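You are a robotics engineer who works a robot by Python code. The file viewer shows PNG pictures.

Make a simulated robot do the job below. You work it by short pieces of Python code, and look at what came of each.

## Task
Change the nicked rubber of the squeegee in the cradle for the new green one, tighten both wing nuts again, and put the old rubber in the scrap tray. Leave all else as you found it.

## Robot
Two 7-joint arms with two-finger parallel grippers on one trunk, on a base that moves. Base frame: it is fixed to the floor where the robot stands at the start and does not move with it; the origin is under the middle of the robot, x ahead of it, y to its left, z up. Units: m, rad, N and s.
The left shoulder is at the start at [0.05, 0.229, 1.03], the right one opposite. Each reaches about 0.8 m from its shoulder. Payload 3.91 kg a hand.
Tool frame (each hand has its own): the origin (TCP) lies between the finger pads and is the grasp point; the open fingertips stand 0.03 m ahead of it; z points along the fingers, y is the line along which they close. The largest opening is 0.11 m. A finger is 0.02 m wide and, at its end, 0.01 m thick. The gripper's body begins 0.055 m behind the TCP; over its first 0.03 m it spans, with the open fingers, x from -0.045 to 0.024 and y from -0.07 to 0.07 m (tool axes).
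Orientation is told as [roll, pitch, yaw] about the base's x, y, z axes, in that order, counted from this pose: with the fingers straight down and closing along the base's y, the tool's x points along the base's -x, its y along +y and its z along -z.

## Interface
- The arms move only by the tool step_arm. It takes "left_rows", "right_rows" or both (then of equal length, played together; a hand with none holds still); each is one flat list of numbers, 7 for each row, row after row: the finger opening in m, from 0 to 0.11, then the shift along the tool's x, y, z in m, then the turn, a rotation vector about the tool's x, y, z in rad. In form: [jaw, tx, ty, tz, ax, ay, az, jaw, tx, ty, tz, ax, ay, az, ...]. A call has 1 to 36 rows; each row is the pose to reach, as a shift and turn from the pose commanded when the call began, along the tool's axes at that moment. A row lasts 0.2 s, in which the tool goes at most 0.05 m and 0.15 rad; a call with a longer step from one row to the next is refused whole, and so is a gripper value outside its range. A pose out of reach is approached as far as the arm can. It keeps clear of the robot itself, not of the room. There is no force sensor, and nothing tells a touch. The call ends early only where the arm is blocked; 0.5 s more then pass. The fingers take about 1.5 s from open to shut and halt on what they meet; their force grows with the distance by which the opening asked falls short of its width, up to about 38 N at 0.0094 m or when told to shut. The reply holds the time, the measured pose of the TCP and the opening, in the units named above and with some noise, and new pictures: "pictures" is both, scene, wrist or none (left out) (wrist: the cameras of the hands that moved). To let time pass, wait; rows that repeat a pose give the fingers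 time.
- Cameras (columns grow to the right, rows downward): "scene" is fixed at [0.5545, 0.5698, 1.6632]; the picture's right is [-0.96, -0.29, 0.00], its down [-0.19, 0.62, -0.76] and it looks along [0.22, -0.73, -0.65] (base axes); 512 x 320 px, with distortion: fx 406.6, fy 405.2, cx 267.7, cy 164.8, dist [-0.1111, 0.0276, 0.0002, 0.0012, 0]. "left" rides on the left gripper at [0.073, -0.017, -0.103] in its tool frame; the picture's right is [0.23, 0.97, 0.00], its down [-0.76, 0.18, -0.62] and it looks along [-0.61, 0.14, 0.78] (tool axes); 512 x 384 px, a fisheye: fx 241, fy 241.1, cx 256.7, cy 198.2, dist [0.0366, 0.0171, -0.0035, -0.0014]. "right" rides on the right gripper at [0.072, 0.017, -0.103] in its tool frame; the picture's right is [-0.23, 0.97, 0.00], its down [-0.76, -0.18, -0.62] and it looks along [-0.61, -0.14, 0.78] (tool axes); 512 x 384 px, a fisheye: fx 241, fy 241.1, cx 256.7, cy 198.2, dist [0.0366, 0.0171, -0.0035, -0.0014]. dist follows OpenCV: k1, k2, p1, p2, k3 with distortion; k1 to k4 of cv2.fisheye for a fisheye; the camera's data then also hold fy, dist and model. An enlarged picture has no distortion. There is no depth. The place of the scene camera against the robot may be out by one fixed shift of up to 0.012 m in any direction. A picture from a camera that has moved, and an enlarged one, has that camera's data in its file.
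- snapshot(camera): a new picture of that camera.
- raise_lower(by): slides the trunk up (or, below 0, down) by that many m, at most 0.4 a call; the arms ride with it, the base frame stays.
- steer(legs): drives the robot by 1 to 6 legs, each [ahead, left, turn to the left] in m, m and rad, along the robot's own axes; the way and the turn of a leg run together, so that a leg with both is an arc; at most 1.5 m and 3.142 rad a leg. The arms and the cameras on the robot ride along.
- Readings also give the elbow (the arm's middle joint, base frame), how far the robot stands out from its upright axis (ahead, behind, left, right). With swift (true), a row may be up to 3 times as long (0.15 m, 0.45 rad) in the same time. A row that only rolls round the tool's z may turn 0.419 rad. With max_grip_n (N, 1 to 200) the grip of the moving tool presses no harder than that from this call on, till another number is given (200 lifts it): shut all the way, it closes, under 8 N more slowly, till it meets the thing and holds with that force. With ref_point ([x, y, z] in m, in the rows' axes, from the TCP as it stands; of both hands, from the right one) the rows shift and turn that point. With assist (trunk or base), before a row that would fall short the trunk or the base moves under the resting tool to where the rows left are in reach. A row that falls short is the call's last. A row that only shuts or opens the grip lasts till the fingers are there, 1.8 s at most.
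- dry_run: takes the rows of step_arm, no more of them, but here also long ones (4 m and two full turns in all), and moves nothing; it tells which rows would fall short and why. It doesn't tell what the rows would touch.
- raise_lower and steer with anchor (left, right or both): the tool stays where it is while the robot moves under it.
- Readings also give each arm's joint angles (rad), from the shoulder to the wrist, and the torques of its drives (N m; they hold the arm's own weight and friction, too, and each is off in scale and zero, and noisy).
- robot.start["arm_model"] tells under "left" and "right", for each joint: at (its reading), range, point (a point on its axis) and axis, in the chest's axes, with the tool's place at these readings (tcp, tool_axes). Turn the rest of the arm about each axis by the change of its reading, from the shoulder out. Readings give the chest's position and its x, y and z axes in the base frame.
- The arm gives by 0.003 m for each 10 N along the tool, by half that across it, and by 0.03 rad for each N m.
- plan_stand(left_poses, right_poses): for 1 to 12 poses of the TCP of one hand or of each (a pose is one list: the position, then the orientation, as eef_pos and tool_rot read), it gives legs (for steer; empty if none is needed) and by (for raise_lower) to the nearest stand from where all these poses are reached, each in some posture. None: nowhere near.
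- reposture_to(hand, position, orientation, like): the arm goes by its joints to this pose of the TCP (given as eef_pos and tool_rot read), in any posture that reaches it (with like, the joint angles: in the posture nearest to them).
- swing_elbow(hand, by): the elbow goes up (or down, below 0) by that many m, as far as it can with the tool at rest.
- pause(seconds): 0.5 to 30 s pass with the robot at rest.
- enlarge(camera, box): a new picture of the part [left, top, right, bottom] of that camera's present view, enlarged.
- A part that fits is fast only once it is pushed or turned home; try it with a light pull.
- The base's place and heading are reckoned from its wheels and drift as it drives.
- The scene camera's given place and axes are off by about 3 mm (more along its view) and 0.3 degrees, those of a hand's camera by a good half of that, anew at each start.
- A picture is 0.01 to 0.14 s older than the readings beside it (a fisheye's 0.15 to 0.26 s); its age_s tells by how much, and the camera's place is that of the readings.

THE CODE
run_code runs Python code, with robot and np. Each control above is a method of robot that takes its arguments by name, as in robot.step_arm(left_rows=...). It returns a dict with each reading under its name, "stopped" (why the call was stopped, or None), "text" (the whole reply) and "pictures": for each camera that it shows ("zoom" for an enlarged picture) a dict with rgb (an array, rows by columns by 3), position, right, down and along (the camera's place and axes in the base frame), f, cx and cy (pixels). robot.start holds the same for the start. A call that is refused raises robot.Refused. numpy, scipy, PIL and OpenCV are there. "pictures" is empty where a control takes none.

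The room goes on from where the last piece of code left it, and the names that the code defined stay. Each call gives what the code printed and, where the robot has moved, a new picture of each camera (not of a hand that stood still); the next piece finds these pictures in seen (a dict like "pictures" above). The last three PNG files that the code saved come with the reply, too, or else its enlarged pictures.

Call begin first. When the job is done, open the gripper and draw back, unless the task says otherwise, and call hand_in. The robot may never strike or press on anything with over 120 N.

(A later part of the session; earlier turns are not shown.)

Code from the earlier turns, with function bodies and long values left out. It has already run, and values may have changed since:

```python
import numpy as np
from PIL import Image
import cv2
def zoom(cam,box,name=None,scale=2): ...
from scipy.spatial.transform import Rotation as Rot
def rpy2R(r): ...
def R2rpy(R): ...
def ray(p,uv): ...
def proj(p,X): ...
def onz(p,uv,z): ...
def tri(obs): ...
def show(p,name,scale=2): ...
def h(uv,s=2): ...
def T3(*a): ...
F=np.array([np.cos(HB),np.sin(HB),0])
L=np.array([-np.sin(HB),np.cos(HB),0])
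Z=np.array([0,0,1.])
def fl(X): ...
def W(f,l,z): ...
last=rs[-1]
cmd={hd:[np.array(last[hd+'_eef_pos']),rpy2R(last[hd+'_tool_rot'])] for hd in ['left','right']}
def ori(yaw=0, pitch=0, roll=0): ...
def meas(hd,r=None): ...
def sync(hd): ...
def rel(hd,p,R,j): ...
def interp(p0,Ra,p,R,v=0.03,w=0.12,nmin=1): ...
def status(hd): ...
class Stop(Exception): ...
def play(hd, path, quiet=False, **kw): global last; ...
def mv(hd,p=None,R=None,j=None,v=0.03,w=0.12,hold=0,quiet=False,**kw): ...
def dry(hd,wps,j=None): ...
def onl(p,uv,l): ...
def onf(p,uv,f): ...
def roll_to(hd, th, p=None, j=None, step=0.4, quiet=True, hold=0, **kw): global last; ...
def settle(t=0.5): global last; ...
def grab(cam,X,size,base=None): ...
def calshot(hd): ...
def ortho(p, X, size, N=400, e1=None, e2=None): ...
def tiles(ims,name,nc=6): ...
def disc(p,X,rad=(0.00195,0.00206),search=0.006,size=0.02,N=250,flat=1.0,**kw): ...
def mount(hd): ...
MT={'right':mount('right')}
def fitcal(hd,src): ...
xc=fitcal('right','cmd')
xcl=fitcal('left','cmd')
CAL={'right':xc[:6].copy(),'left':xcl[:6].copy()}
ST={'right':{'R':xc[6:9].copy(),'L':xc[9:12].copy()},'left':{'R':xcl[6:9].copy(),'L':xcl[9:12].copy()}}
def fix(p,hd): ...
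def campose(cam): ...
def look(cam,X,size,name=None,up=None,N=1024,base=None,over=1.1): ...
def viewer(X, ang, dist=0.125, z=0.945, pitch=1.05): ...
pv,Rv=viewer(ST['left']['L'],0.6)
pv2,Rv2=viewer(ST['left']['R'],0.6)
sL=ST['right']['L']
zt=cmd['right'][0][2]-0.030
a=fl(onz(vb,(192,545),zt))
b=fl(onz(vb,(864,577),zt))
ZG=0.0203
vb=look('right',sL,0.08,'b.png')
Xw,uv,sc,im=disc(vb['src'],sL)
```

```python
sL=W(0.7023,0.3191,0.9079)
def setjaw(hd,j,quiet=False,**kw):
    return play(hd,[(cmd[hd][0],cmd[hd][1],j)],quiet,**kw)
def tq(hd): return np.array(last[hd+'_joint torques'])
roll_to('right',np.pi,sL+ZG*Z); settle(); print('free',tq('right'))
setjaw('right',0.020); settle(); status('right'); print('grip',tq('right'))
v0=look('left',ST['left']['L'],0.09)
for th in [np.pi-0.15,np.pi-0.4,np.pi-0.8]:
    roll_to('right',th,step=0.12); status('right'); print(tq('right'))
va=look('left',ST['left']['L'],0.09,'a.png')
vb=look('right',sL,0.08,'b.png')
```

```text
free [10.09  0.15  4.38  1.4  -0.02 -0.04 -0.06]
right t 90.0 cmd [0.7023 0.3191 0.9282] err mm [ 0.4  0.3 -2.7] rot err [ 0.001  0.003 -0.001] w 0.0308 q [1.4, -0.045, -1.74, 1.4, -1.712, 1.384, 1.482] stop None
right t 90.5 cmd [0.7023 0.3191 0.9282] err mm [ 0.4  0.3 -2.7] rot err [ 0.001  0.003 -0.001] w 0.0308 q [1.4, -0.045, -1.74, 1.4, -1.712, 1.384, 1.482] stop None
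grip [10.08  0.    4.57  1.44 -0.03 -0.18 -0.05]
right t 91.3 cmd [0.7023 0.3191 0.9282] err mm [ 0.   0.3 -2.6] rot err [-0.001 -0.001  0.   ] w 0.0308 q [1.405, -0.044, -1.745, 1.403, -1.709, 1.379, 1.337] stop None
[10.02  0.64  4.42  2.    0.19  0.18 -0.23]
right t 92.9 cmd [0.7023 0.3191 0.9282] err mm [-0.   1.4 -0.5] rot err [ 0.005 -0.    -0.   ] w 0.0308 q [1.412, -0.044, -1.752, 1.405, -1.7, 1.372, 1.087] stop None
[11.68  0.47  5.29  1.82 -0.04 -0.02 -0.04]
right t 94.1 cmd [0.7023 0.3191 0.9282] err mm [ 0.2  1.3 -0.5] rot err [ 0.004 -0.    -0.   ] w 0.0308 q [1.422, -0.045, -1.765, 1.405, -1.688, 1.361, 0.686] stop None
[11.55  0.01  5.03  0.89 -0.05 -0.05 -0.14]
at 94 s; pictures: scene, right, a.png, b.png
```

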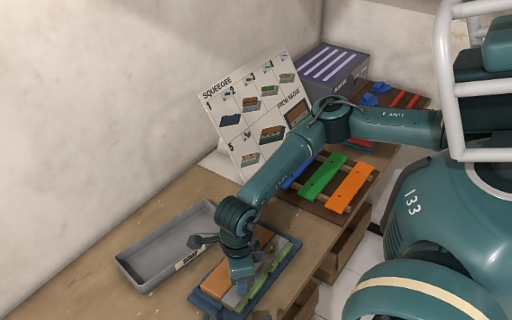

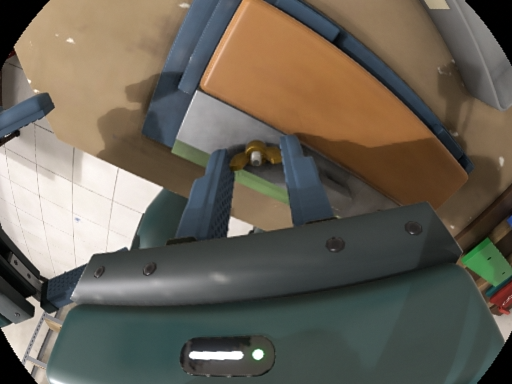

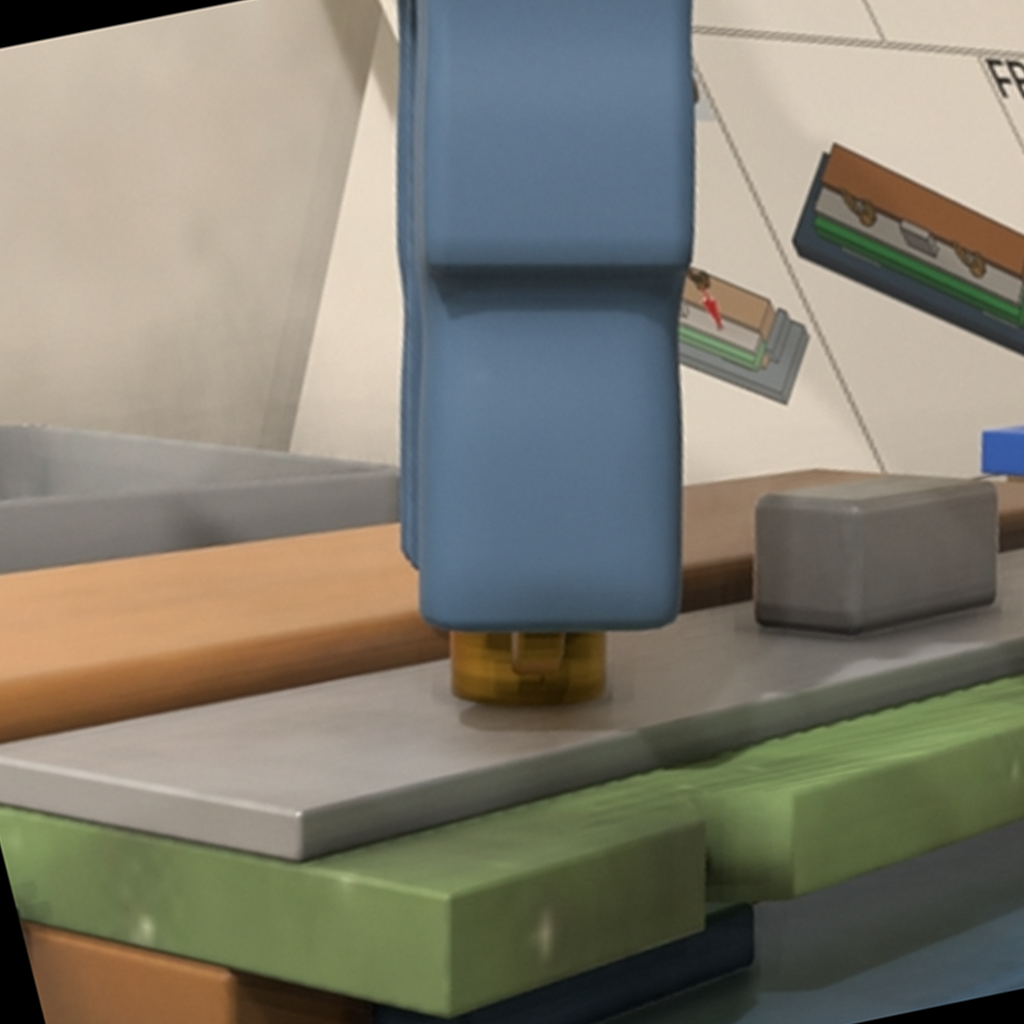

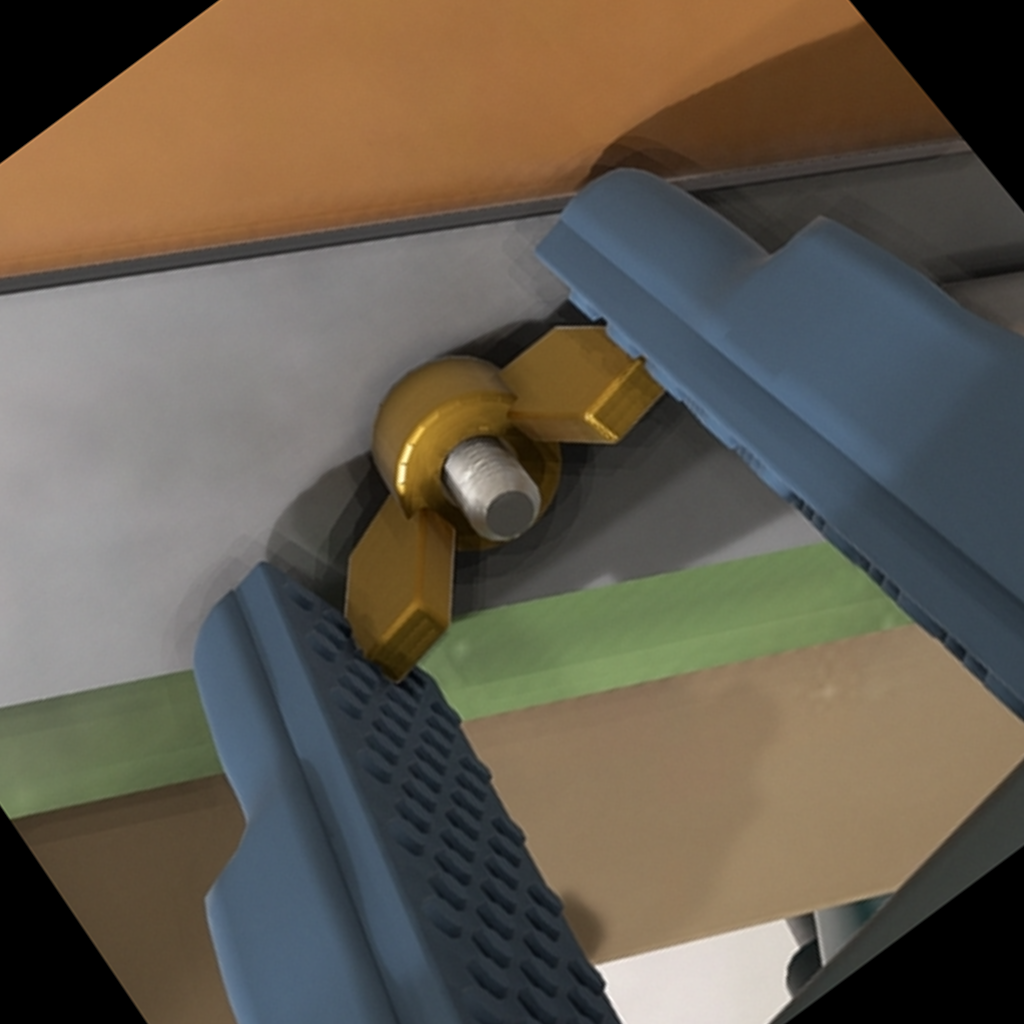

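```python
JO=0.042
def nutview(k,name=None,size=0.045):
    return look('left',ST['left'][k]-0.003*Z,size,name)
roll_to('right',0,step=0.3); print(tq('right'))
setjaw('right',JO); 
roll_to('right',np.pi); settle()
v1=nutview('L')
setjaw('right',0.024)
roll_to('right',0,step=0.3); print(tq('right'))
setjaw('right',JO); 
roll_to('right',np.pi); settle()
v2=nutview('L')
tiles([v1['rgb'],v2['rgb']],'a.png',2)
vb=look('right',sL,0.08,'b.png')
Xw,uv,sc,im=disc(vb['src'],sL); print('stud',fl(Xw),sc)
```

```text
[11.52  0.43  4.78  0.28 -0.11  0.07 -0.13]
right t 97.2 cmd [0.7023 0.3191 0.9282] err mm [ 1.6 -0.3 -0.7] rot err [ 0.     0.    -0.001] w 0.0419 q [1.464, -0.056, -1.815, 1.401, -1.639, 1.319, -1.651] stop None
right t 100.4 cmd [0.7023 0.3191 0.9282] err mm [ 0.5 -0.2 -1.5] rot err [0.002 0.003 0.   ] w 0.0308 q [1.407, -0.04, -1.747, 1.407, -1.707, 1.377, 1.485] stop None
[ 8.88 -0.42  3.81  2.22  0.35 -0.04 -0.15]
right t 103.6 cmd [0.7023 0.3191 0.9282] err mm [-0.7  0.3 -1. ] rot err [-0.008  0.004  0.004] w 0.0421 q [1.468, -0.059, -1.82, 1.398, -1.632, 1.319, -1.656] stop None
stud [0.7027 0.3192 0.9079] 0.09560925
at 106 s; pictures: scene, right, b.png
```

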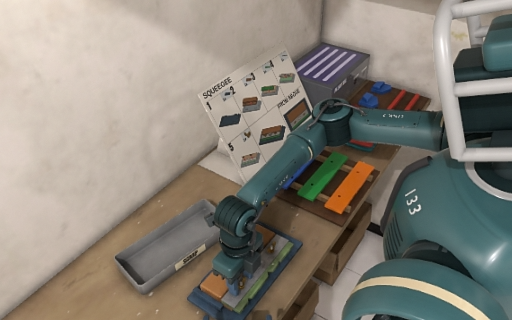

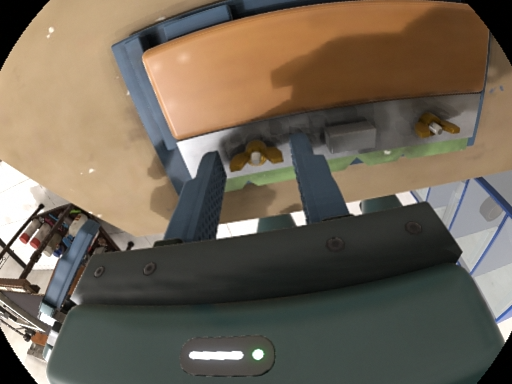

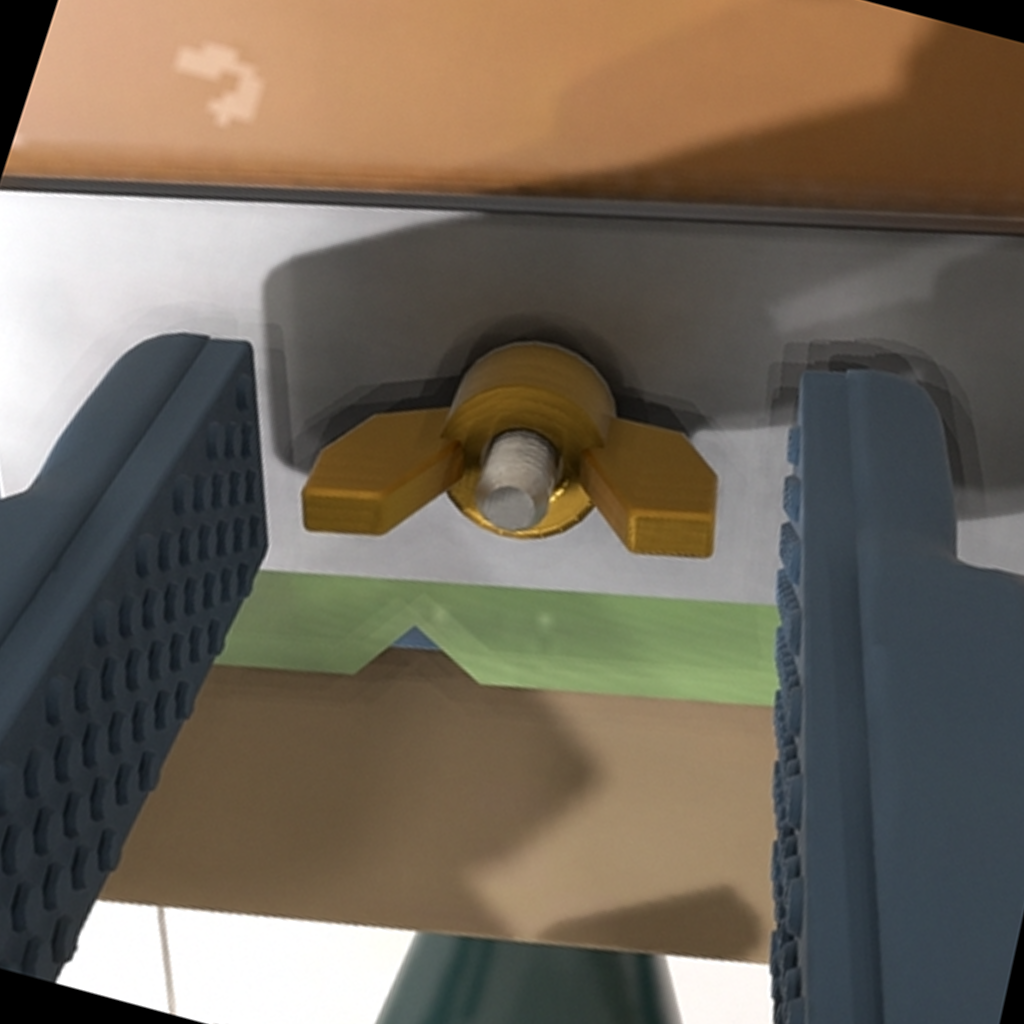

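View /workdir/runs/start0/a.png

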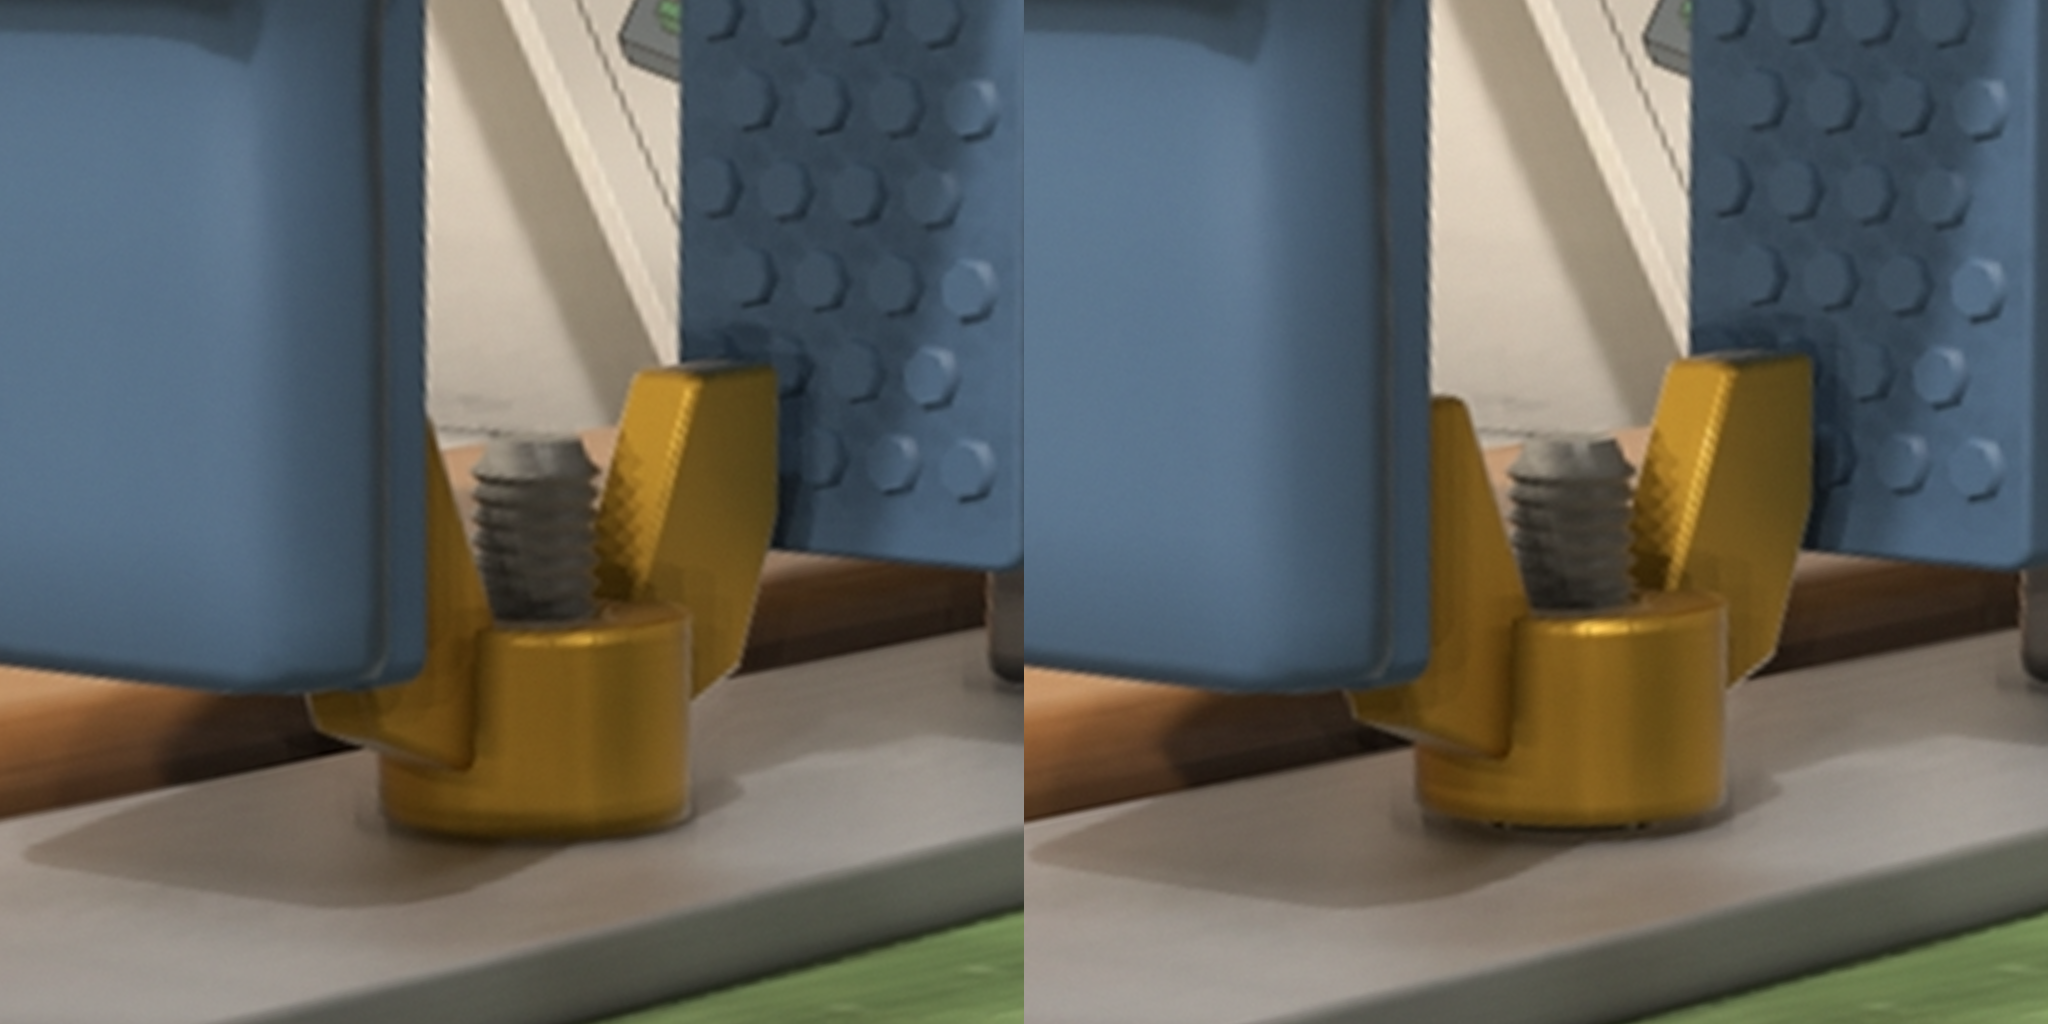

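```python
def gold(im):
    hsv=cv2.cvtColor(im,cv2.COLOR_RGB2HSV)
    return (hsv[...,0]>=17)&(hsv[...,0]<=30)&(hsv[...,1]>170)&(hsv[...,2]>40)
def nuth(k):
    # lowest gold row under the stud, in mm of height in the left camera
    v=look('left',ST['left'][k]+0.0*Z,0.06,N=512)
    m=cv2.morphologyEx(gold(v['rgb']).astype(np.uint8),cv2.MORPH_OPEN,np.ones((3,3)))
    rows=np.where(m[:,225:295].sum(1)>25)[0]
    return (256-rows.max())*60/512 if len(rows) else None, v
NS={'L':2,'R':0}
def unscrew(k,s,n,jg=0.025):
    vs=[]
    for i in range(n):
        roll_to('right',np.pi,s+(ZG+0.0005*NS[k])*Z,j=JO)
        setjaw('right',jg,quiet=True); w0=last['right_gripper_width']
        if not 0.0295<w0<0.0335: raise Stop('width %f'%w0)
        roll_to('right',0,step=0.4); t=tq('right'); w1=last['right_gripper_width']; NS[k]+=1
        setjaw('right',JO,quiet=True)
        roll_to('right',np.pi)
        hh,v=nuth(k); vs.append(v['rgb'])
        print(NS[k],'w',w0,w1,'tq',t,'h',hh and round(hh,2),'t',last['clock'])
    return vs
print(nuth('L')[0])
vs=unscrew('L',sL,12)
tiles(vs[1::2],'a.png',3)
vb=look('right',sL,0.08,'b.png')
```

```text
-16.640625
3 w 0.0311 0.0311 tq [ 9.68  0.01  3.73  0.65  0.1  -0.05 -0.15] h -16.17 t 112.1
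4 w 0.0309 0.0309 tq [ 9.58  0.38  3.65  0.74  0.03 -0.09 -0.14] h -15.7 t 118.2
5 w 0.0309 0.0309 tq [ 9.6   0.37  3.77  0.62 -0.01 -0.2  -0.12] h -15.0 t 124.3
6 w 0.0309 0.0309 tq [ 9.8   0.39  3.73  1.03 -0.06 -0.22 -0.14] h -14.53 t 129.9
7 w 0.0311 0.0311 tq [ 9.71  0.22  3.59  0.64  0.01 -0.09 -0.15] h -14.06 t 136.0
8 w 0.031 0.031 tq [10.62  0.42  4.2   0.76 -0.04 -0.09 -0.12] h -13.36 t 141.6
9 w 0.0312 0.0312 tq [10.21  0.43  4.53  0.47 -0.04 -0.06 -0.15] h -13.83 t 147.5
10 w 0.031 0.031 tq [ 9.73  0.31  4.66  0.39  0.01 -0.13 -0.14] h -13.36 t 153.1
11 w 0.031 0.031 tq [ 9.88  0.87  4.6   0.23  0.03  0.05 -0.09] h -13.48 t 158.8
12 w 0.0309 0.0309 tq [10.18  1.01  4.47  0.48  0.06 -0.01 -0.07] h -13.48 t 164.6
13 w 0.0309 0.0309 tq [10.31  0.58  4.4   0.54 -0.04 -0.05 -0.14] h -13.59 t 170.4
14 w 0.0311 0.0311 tq [10.27  0.97  4.27  0.88 -0.04 -0.21 -0.13] h -13.59 t 176.2
at 176 s; pictures: scene, right, a.png, b.png
```

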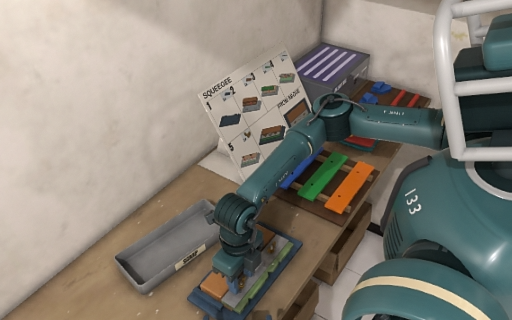

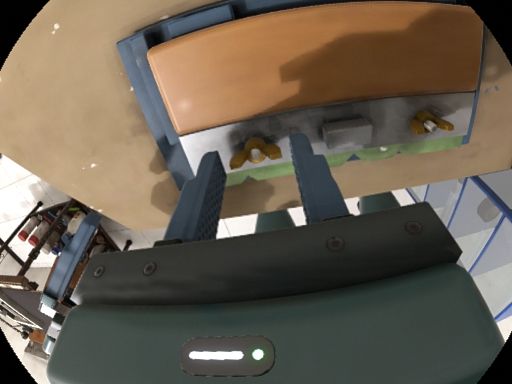

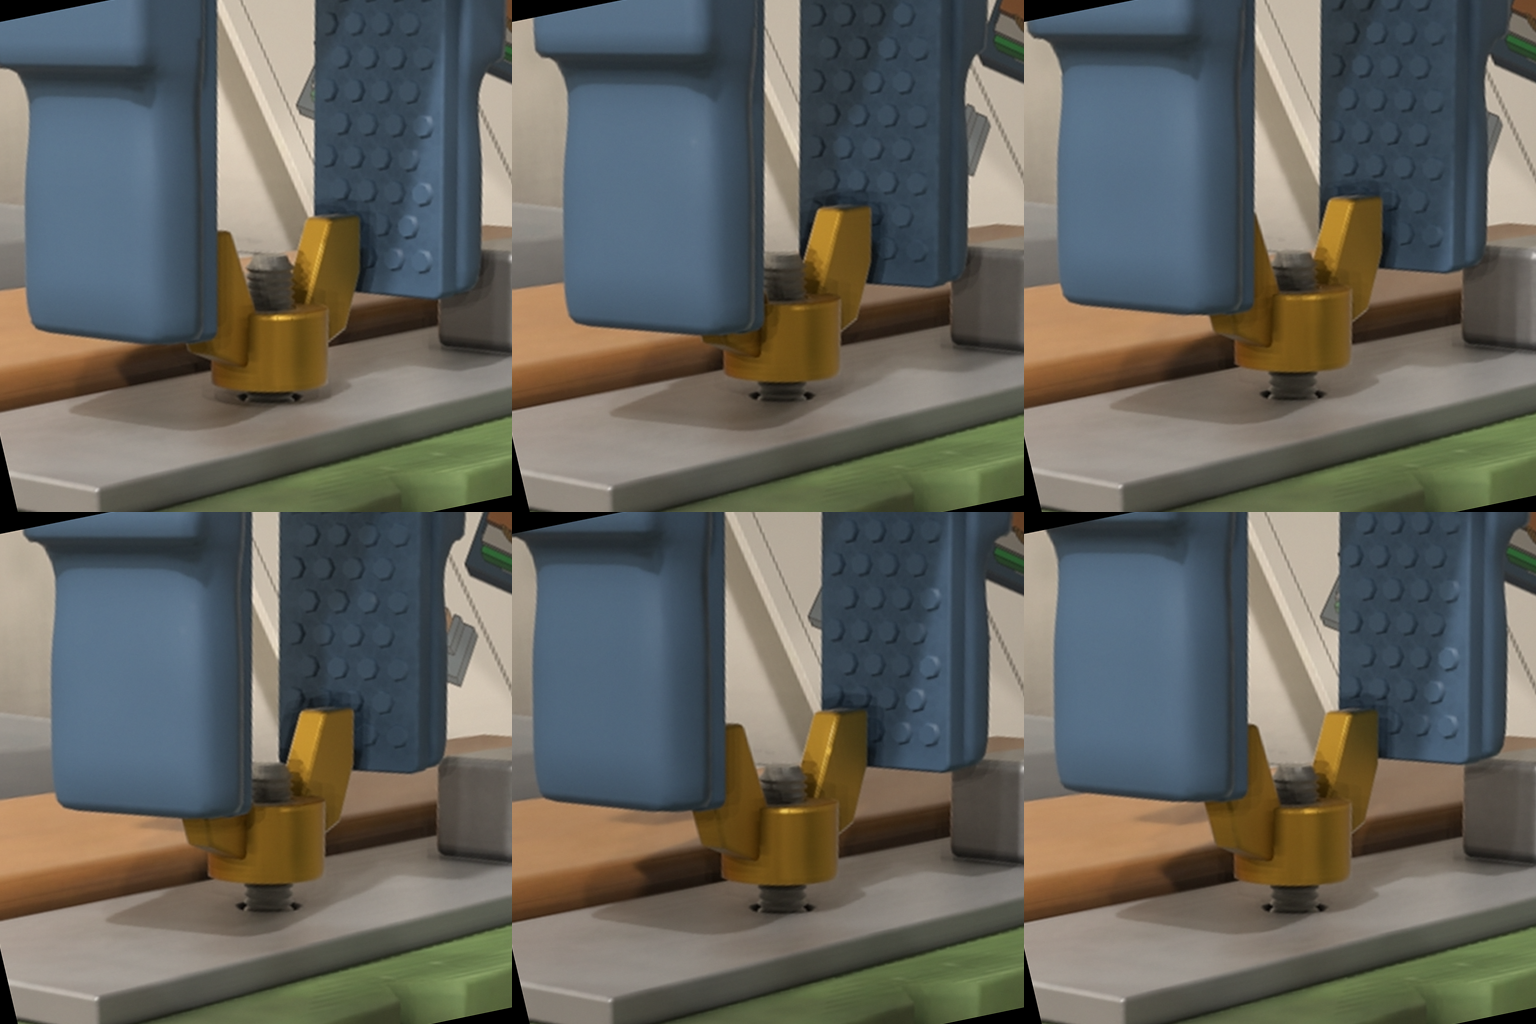

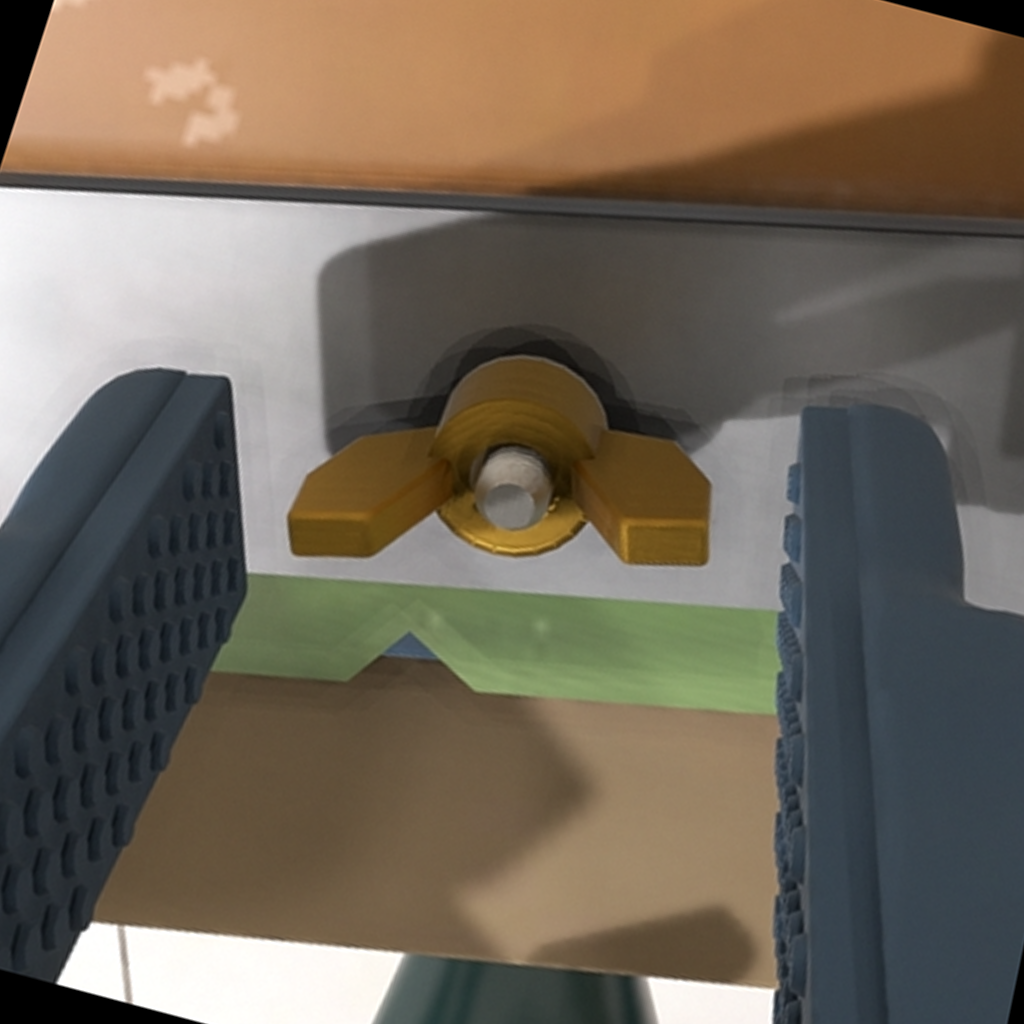

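```python
roll_to('right',0); roll_to('right',0,sL+(ZG+0.004)*Z); settle()
setjaw('right',0.025); settle(); print(tq('right'))
v1=look('left',ST['left']['L'],0.07,N=700)
roll_to('right',0,sL+(ZG+0.007)*Z); settle(); print(tq('right'))
v2=look('left',ST['left']['L'],0.07,N=700)
tiles([v1['rgb'],v2['rgb']],'a.png',2)
```

```text
right t 179.9 cmd [0.7023 0.3191 0.9322] err mm [ 0.5 -0.6 -1.7] rot err [0.001 0.002 0.002] w 0.0309 q [1.477, -0.054, -1.822, 1.408, -1.627, 1.314, -1.649] stop None
[10.12  0.89  4.29  0.77  0.02 -0.07 -0.09]
[10.11  0.77  4.46  0.6  -0.01 -0.09 -0.08]
at 181 s; pictures: scene, right, a.png
```

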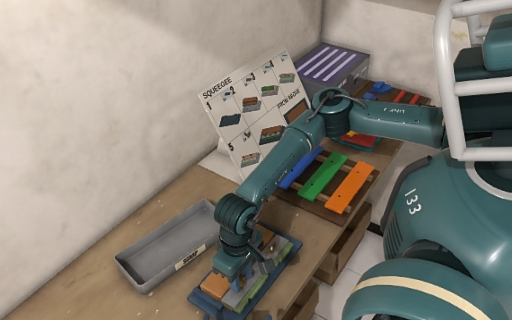

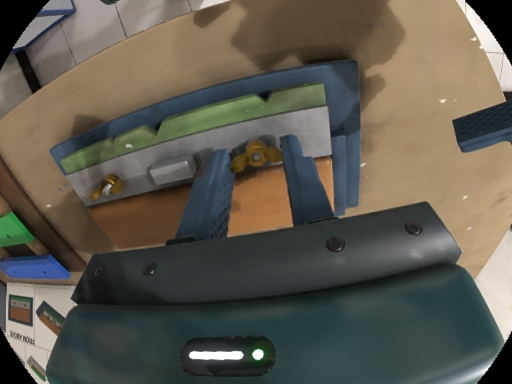

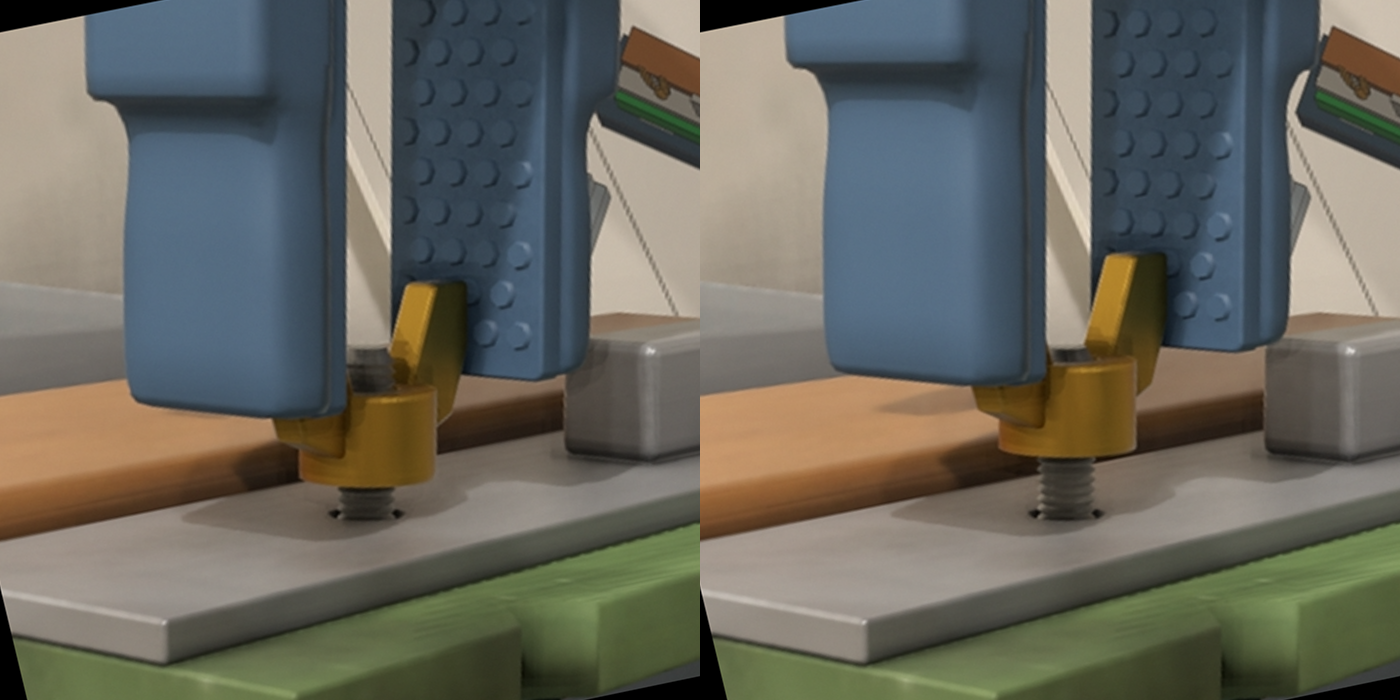

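```python
roll_to('right',0,sL+(ZG+0.013)*Z); roll_to('right',0,sL+(ZG+0.022)*Z); roll_to('right',0,sL+(ZG+0.06)*Z); settle()
vn=look('right',cmd['right'][0]-0.028*Z,0.06,'c.png')
roll_to('right',0,W(0.72,0.15,0.99)); settle()
va=look('right',W(0.71,0.075,0.857),0.18,'a.png')
roll_to('right',0,W(0.72,0.03,0.99)); settle()
vb=look('right',W(0.71,0.075,0.857),0.18,'b.png')
```

```text
at 188 s; pictures: scene, right, c.png, a.png, b.png
```

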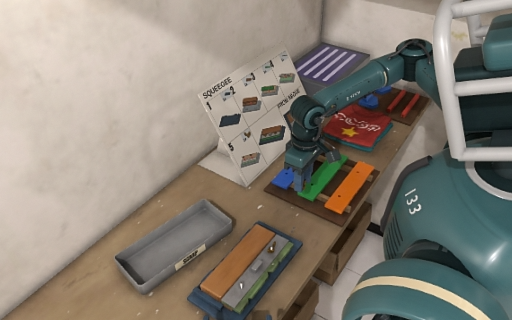

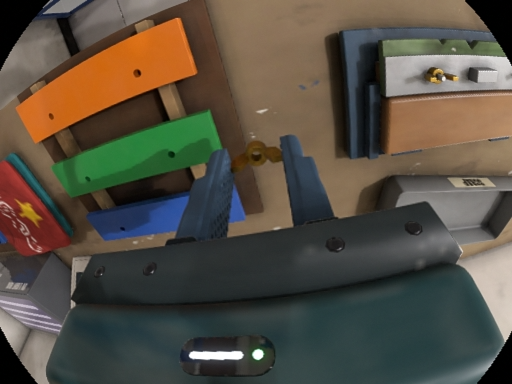

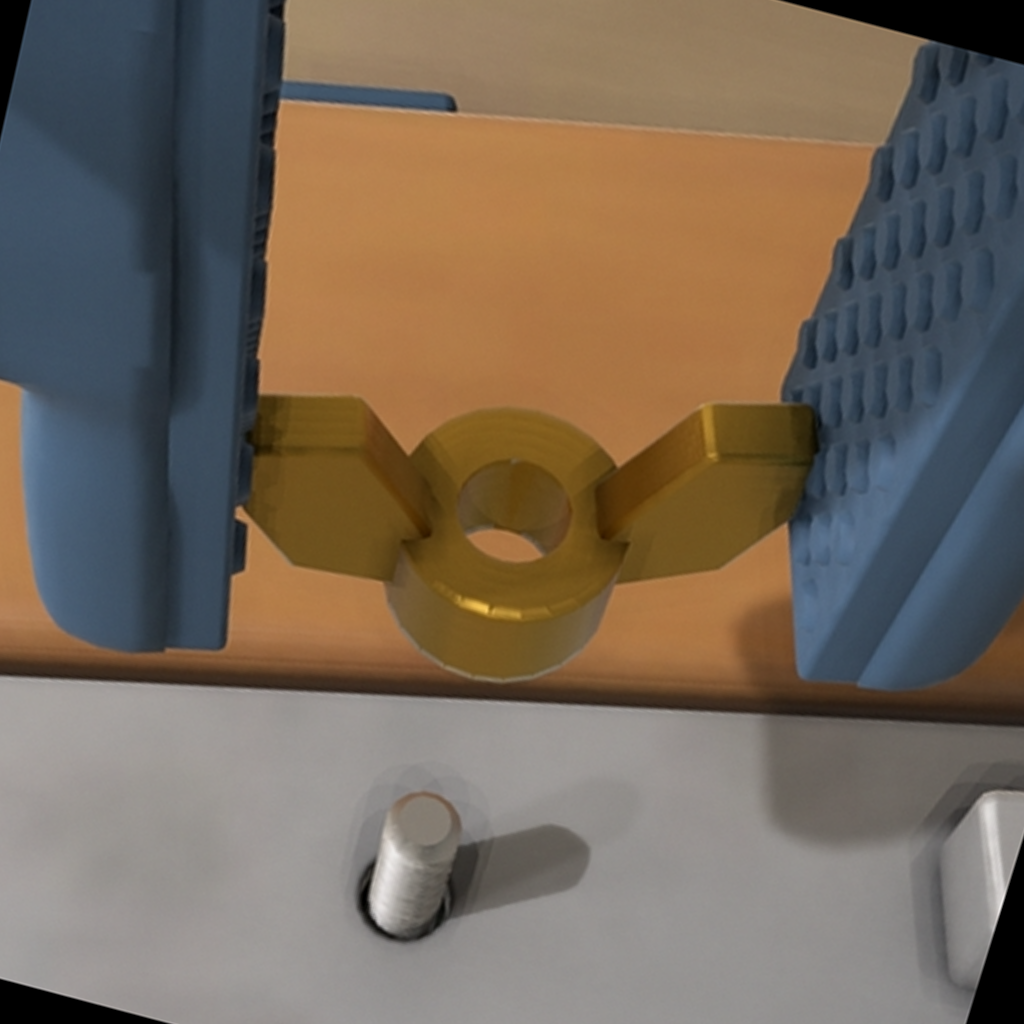

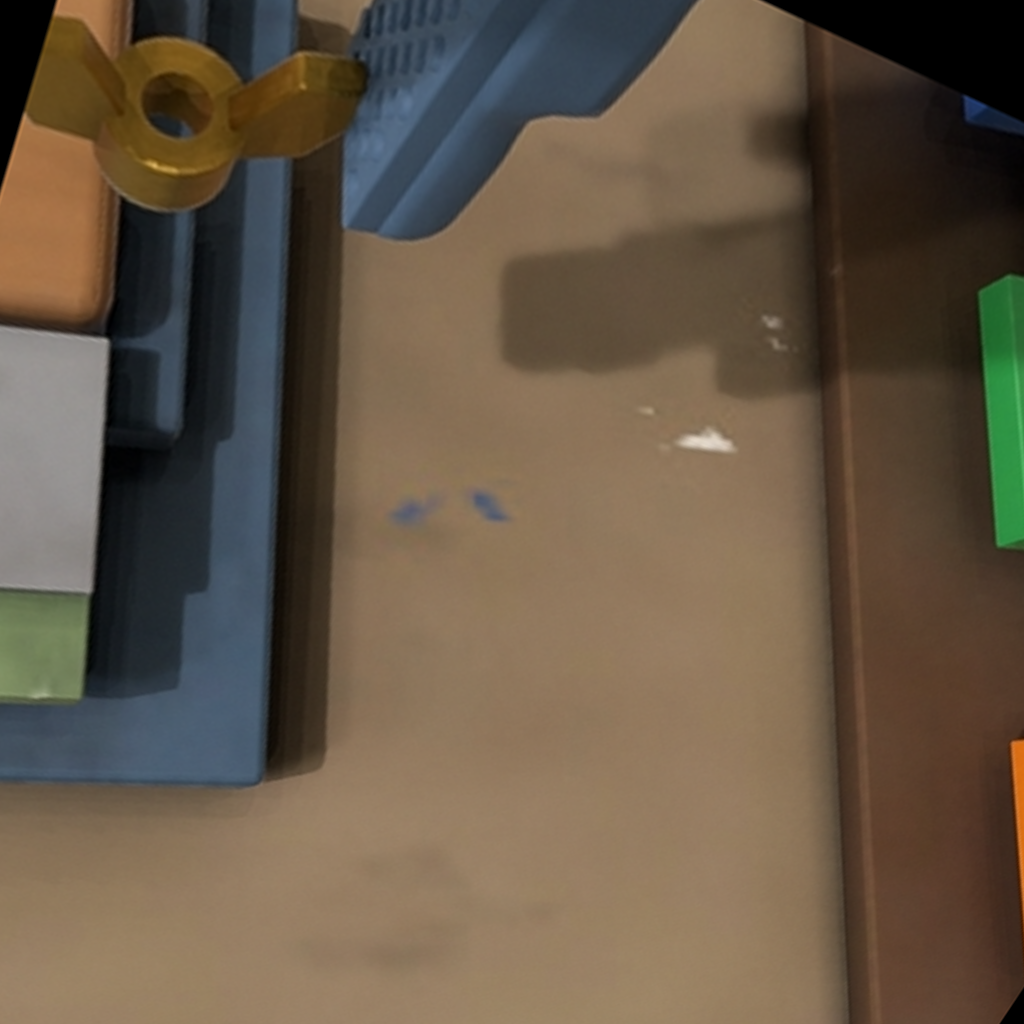

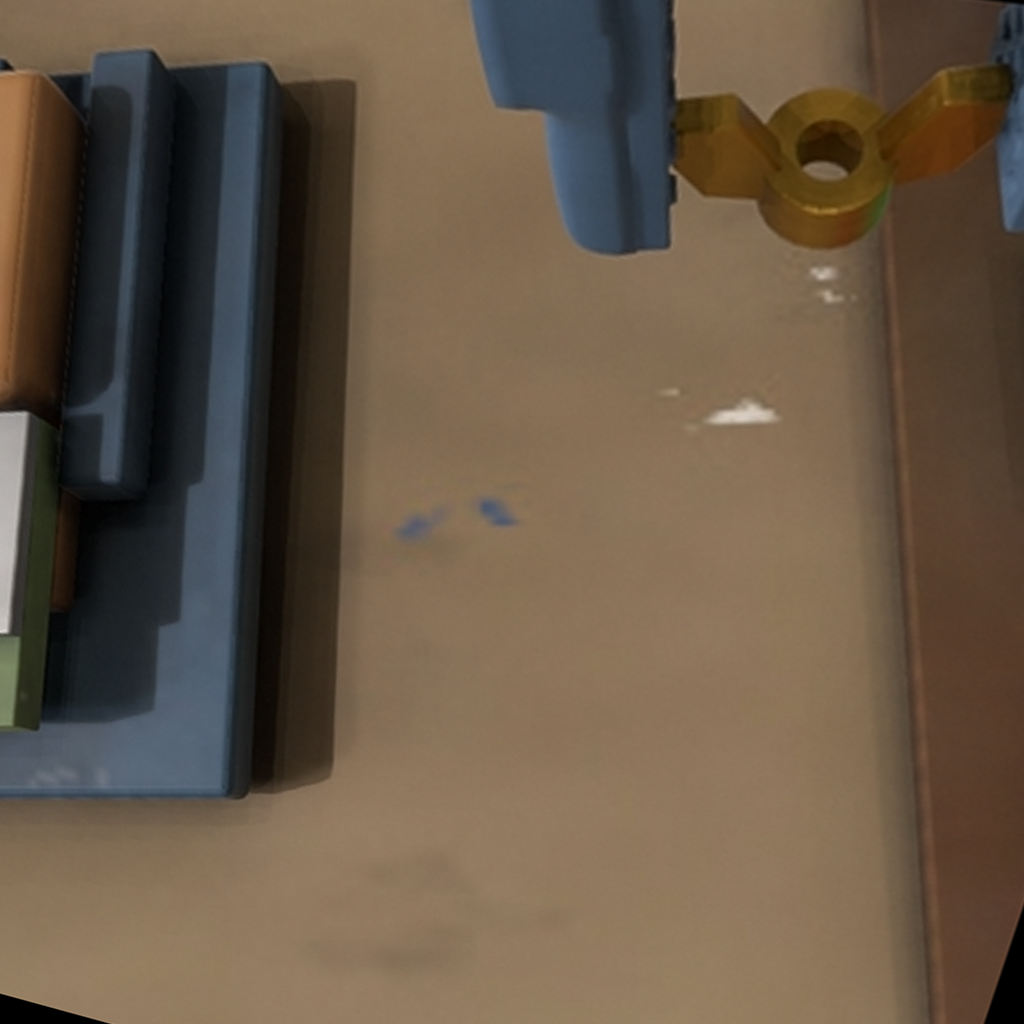

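```python
def TT(*a):
    X,e=tri(a); return fl(X),e
print(TT((va,(646,411)),(vb,(670,392))))
print(TT((va,(708,440)),(vb,(745,412))))
print(TT((va,(488,506)),(vb,(494,511))))
print(TT((va,(771,321)),(vb,(823,273))))
print('bar bR',TT((va,(108,338)),(vb,(29,412))))
print('bar fR',TT((va,(92,592)),(vb,(8,633))))
print('rub fR top',TT((va,(82,699)),(vb,(14,727))))
print('cradle fR top',TT((va,(260,780)),(vb,(230,796))))
print('rack edge',fl(onz(vb,(905,550),0.865)))
NUTREF=vn
```

```text
(array([0.7323, 0.0467, 0.8539]), [0.0002, 0.0002])
(array([0.7281, 0.0336, 0.8536]), [0.0002, 0.0002])
(array([0.7111, 0.0785, 0.8544]), [0.0002, 0.0002])
(array([0.7541, 0.0186, 0.8535]), [0.0003, 0.0003])
bar bR (array([0.7203, 0.1485, 0.8917]), [0.0004, 0.0004])
bar fR (array([0.6845, 0.1484, 0.8922]), [0.0003, 0.0003])
rub fR top (array([0.6707, 0.1484, 0.8877]), [0.0004, 0.0004])
cradle fR top (array([0.6614, 0.12  , 0.8681]), [0.0007, 0.0007])
rack edge [0.6995 0.0094 0.865 ]
at 188 s; pictures: none, as the robot has not moved
```

```python
N1=W(0.65,0.065,0.8545)
roll_to('right',0,N1+0.10*Z); roll_to('right',0,N1+0.06*Z); roll_to('right',0,N1+0.043*Z); settle(); print(tq('right'))
vs=[]
for dz in [0.043,0.040,0.038]:
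    roll_to('right',0,N1+dz*Z); settle(); print(dz,tq('right'),meas('right')[0][2]-cmd['right'][0][2])
    vs.append(look('left',N1+0.008*Z,0.07,N=512)['rgb'])
tiles(vs,'a.png',3)
vb=look('right',cmd['right'][0]-0.028*Z,0.06,'b.png')
```

```text
[ 8.48  2.13  3.9   2.73 -0.01 -0.05 -0.06]
0.043 [ 8.16  1.5   3.79  2.82 -0.02 -0.08 -0.07] -0.0007000000000000339
0.04 [ 8.32  1.76  3.82  2.57  0.01 -0.09 -0.09] -0.0014000000000000679
0.038 [ 7.89  1.32  3.74  2.57  0.   -0.06 -0.07] -0.0016000000000000458
at 193 s; pictures: scene, right, a.png, b.png
```

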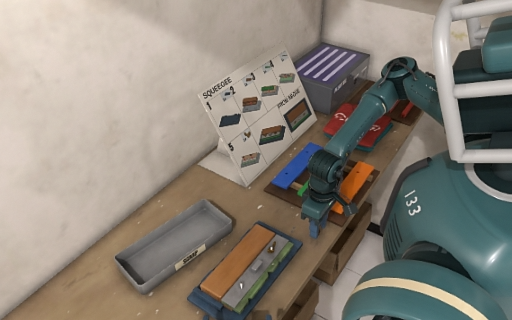

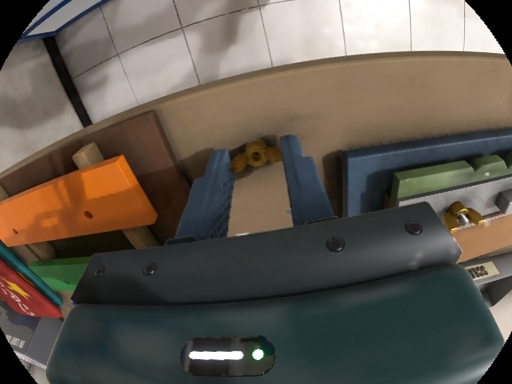

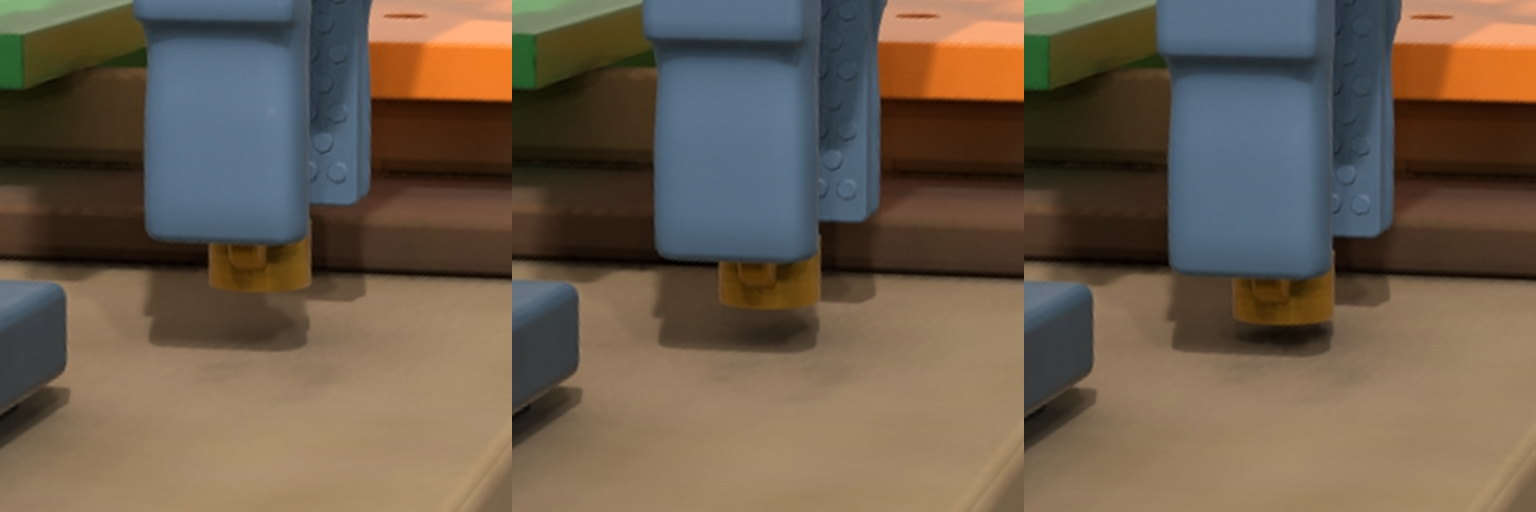

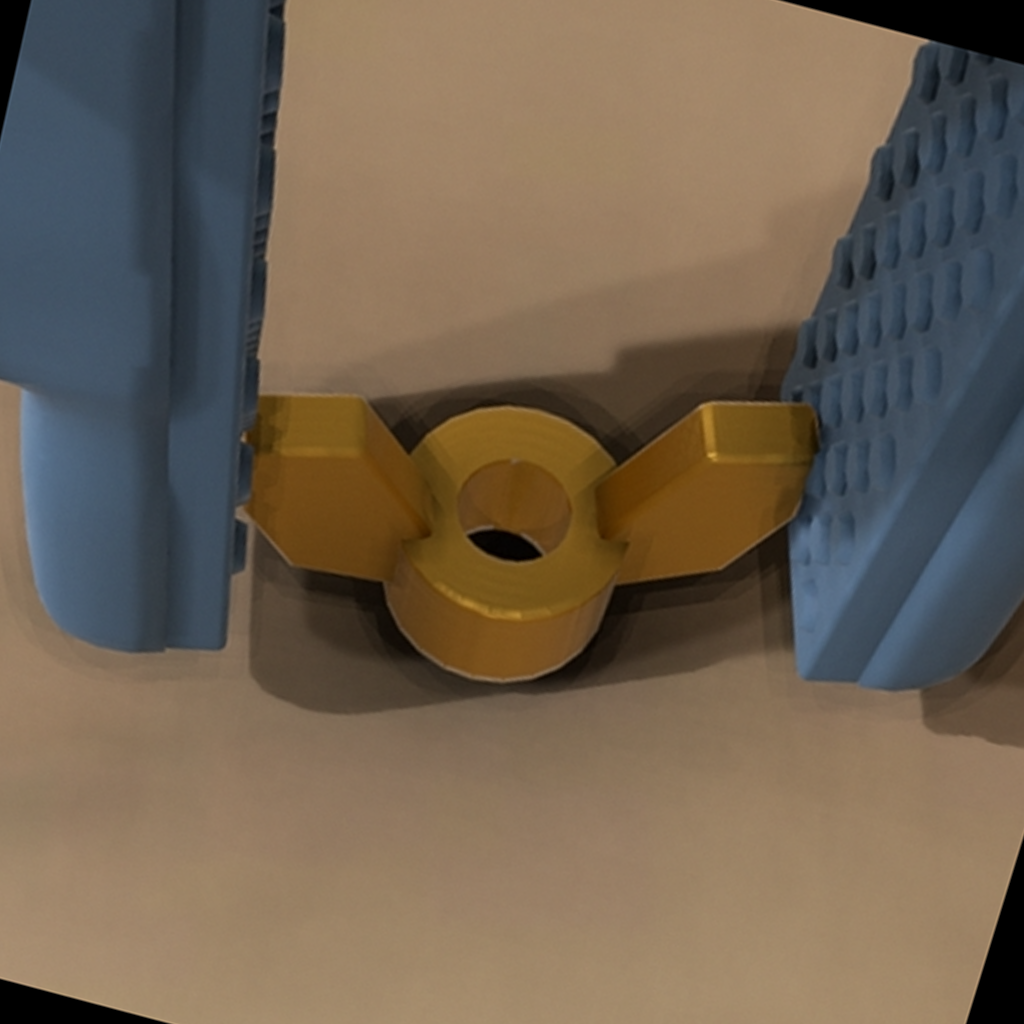

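```python
vs=[]
for dz in [0.0368,0.0358,0.0348]:
    roll_to('right',0,N1+dz*Z); settle(); print(dz,tq('right'),meas('right')[0][2]-cmd['right'][0][2])
    v=look('left',N1+0.008*Z,0.07,N=512); vs.append(v['rgb'])
    m=gold(v['rgb']); print(np.where(m[:,225:295].sum(1)>25)[0].max())
tiles(vs,'a.png',3)
```

```text
0.0368 [ 8.25  1.42  3.77  2.7   0.03 -0.07 -0.08] -0.0008000000000000229
332
0.0358 [ 8.08  1.53  3.78  2.83 -0.01 -0.08 -0.06] -0.001000000000000112
339
0.0348 [ 8.07  1.37  3.72  2.78  0.01 -0.14 -0.06] 0.000500000000000056
343
at 196 s; pictures: scene, a.png
```

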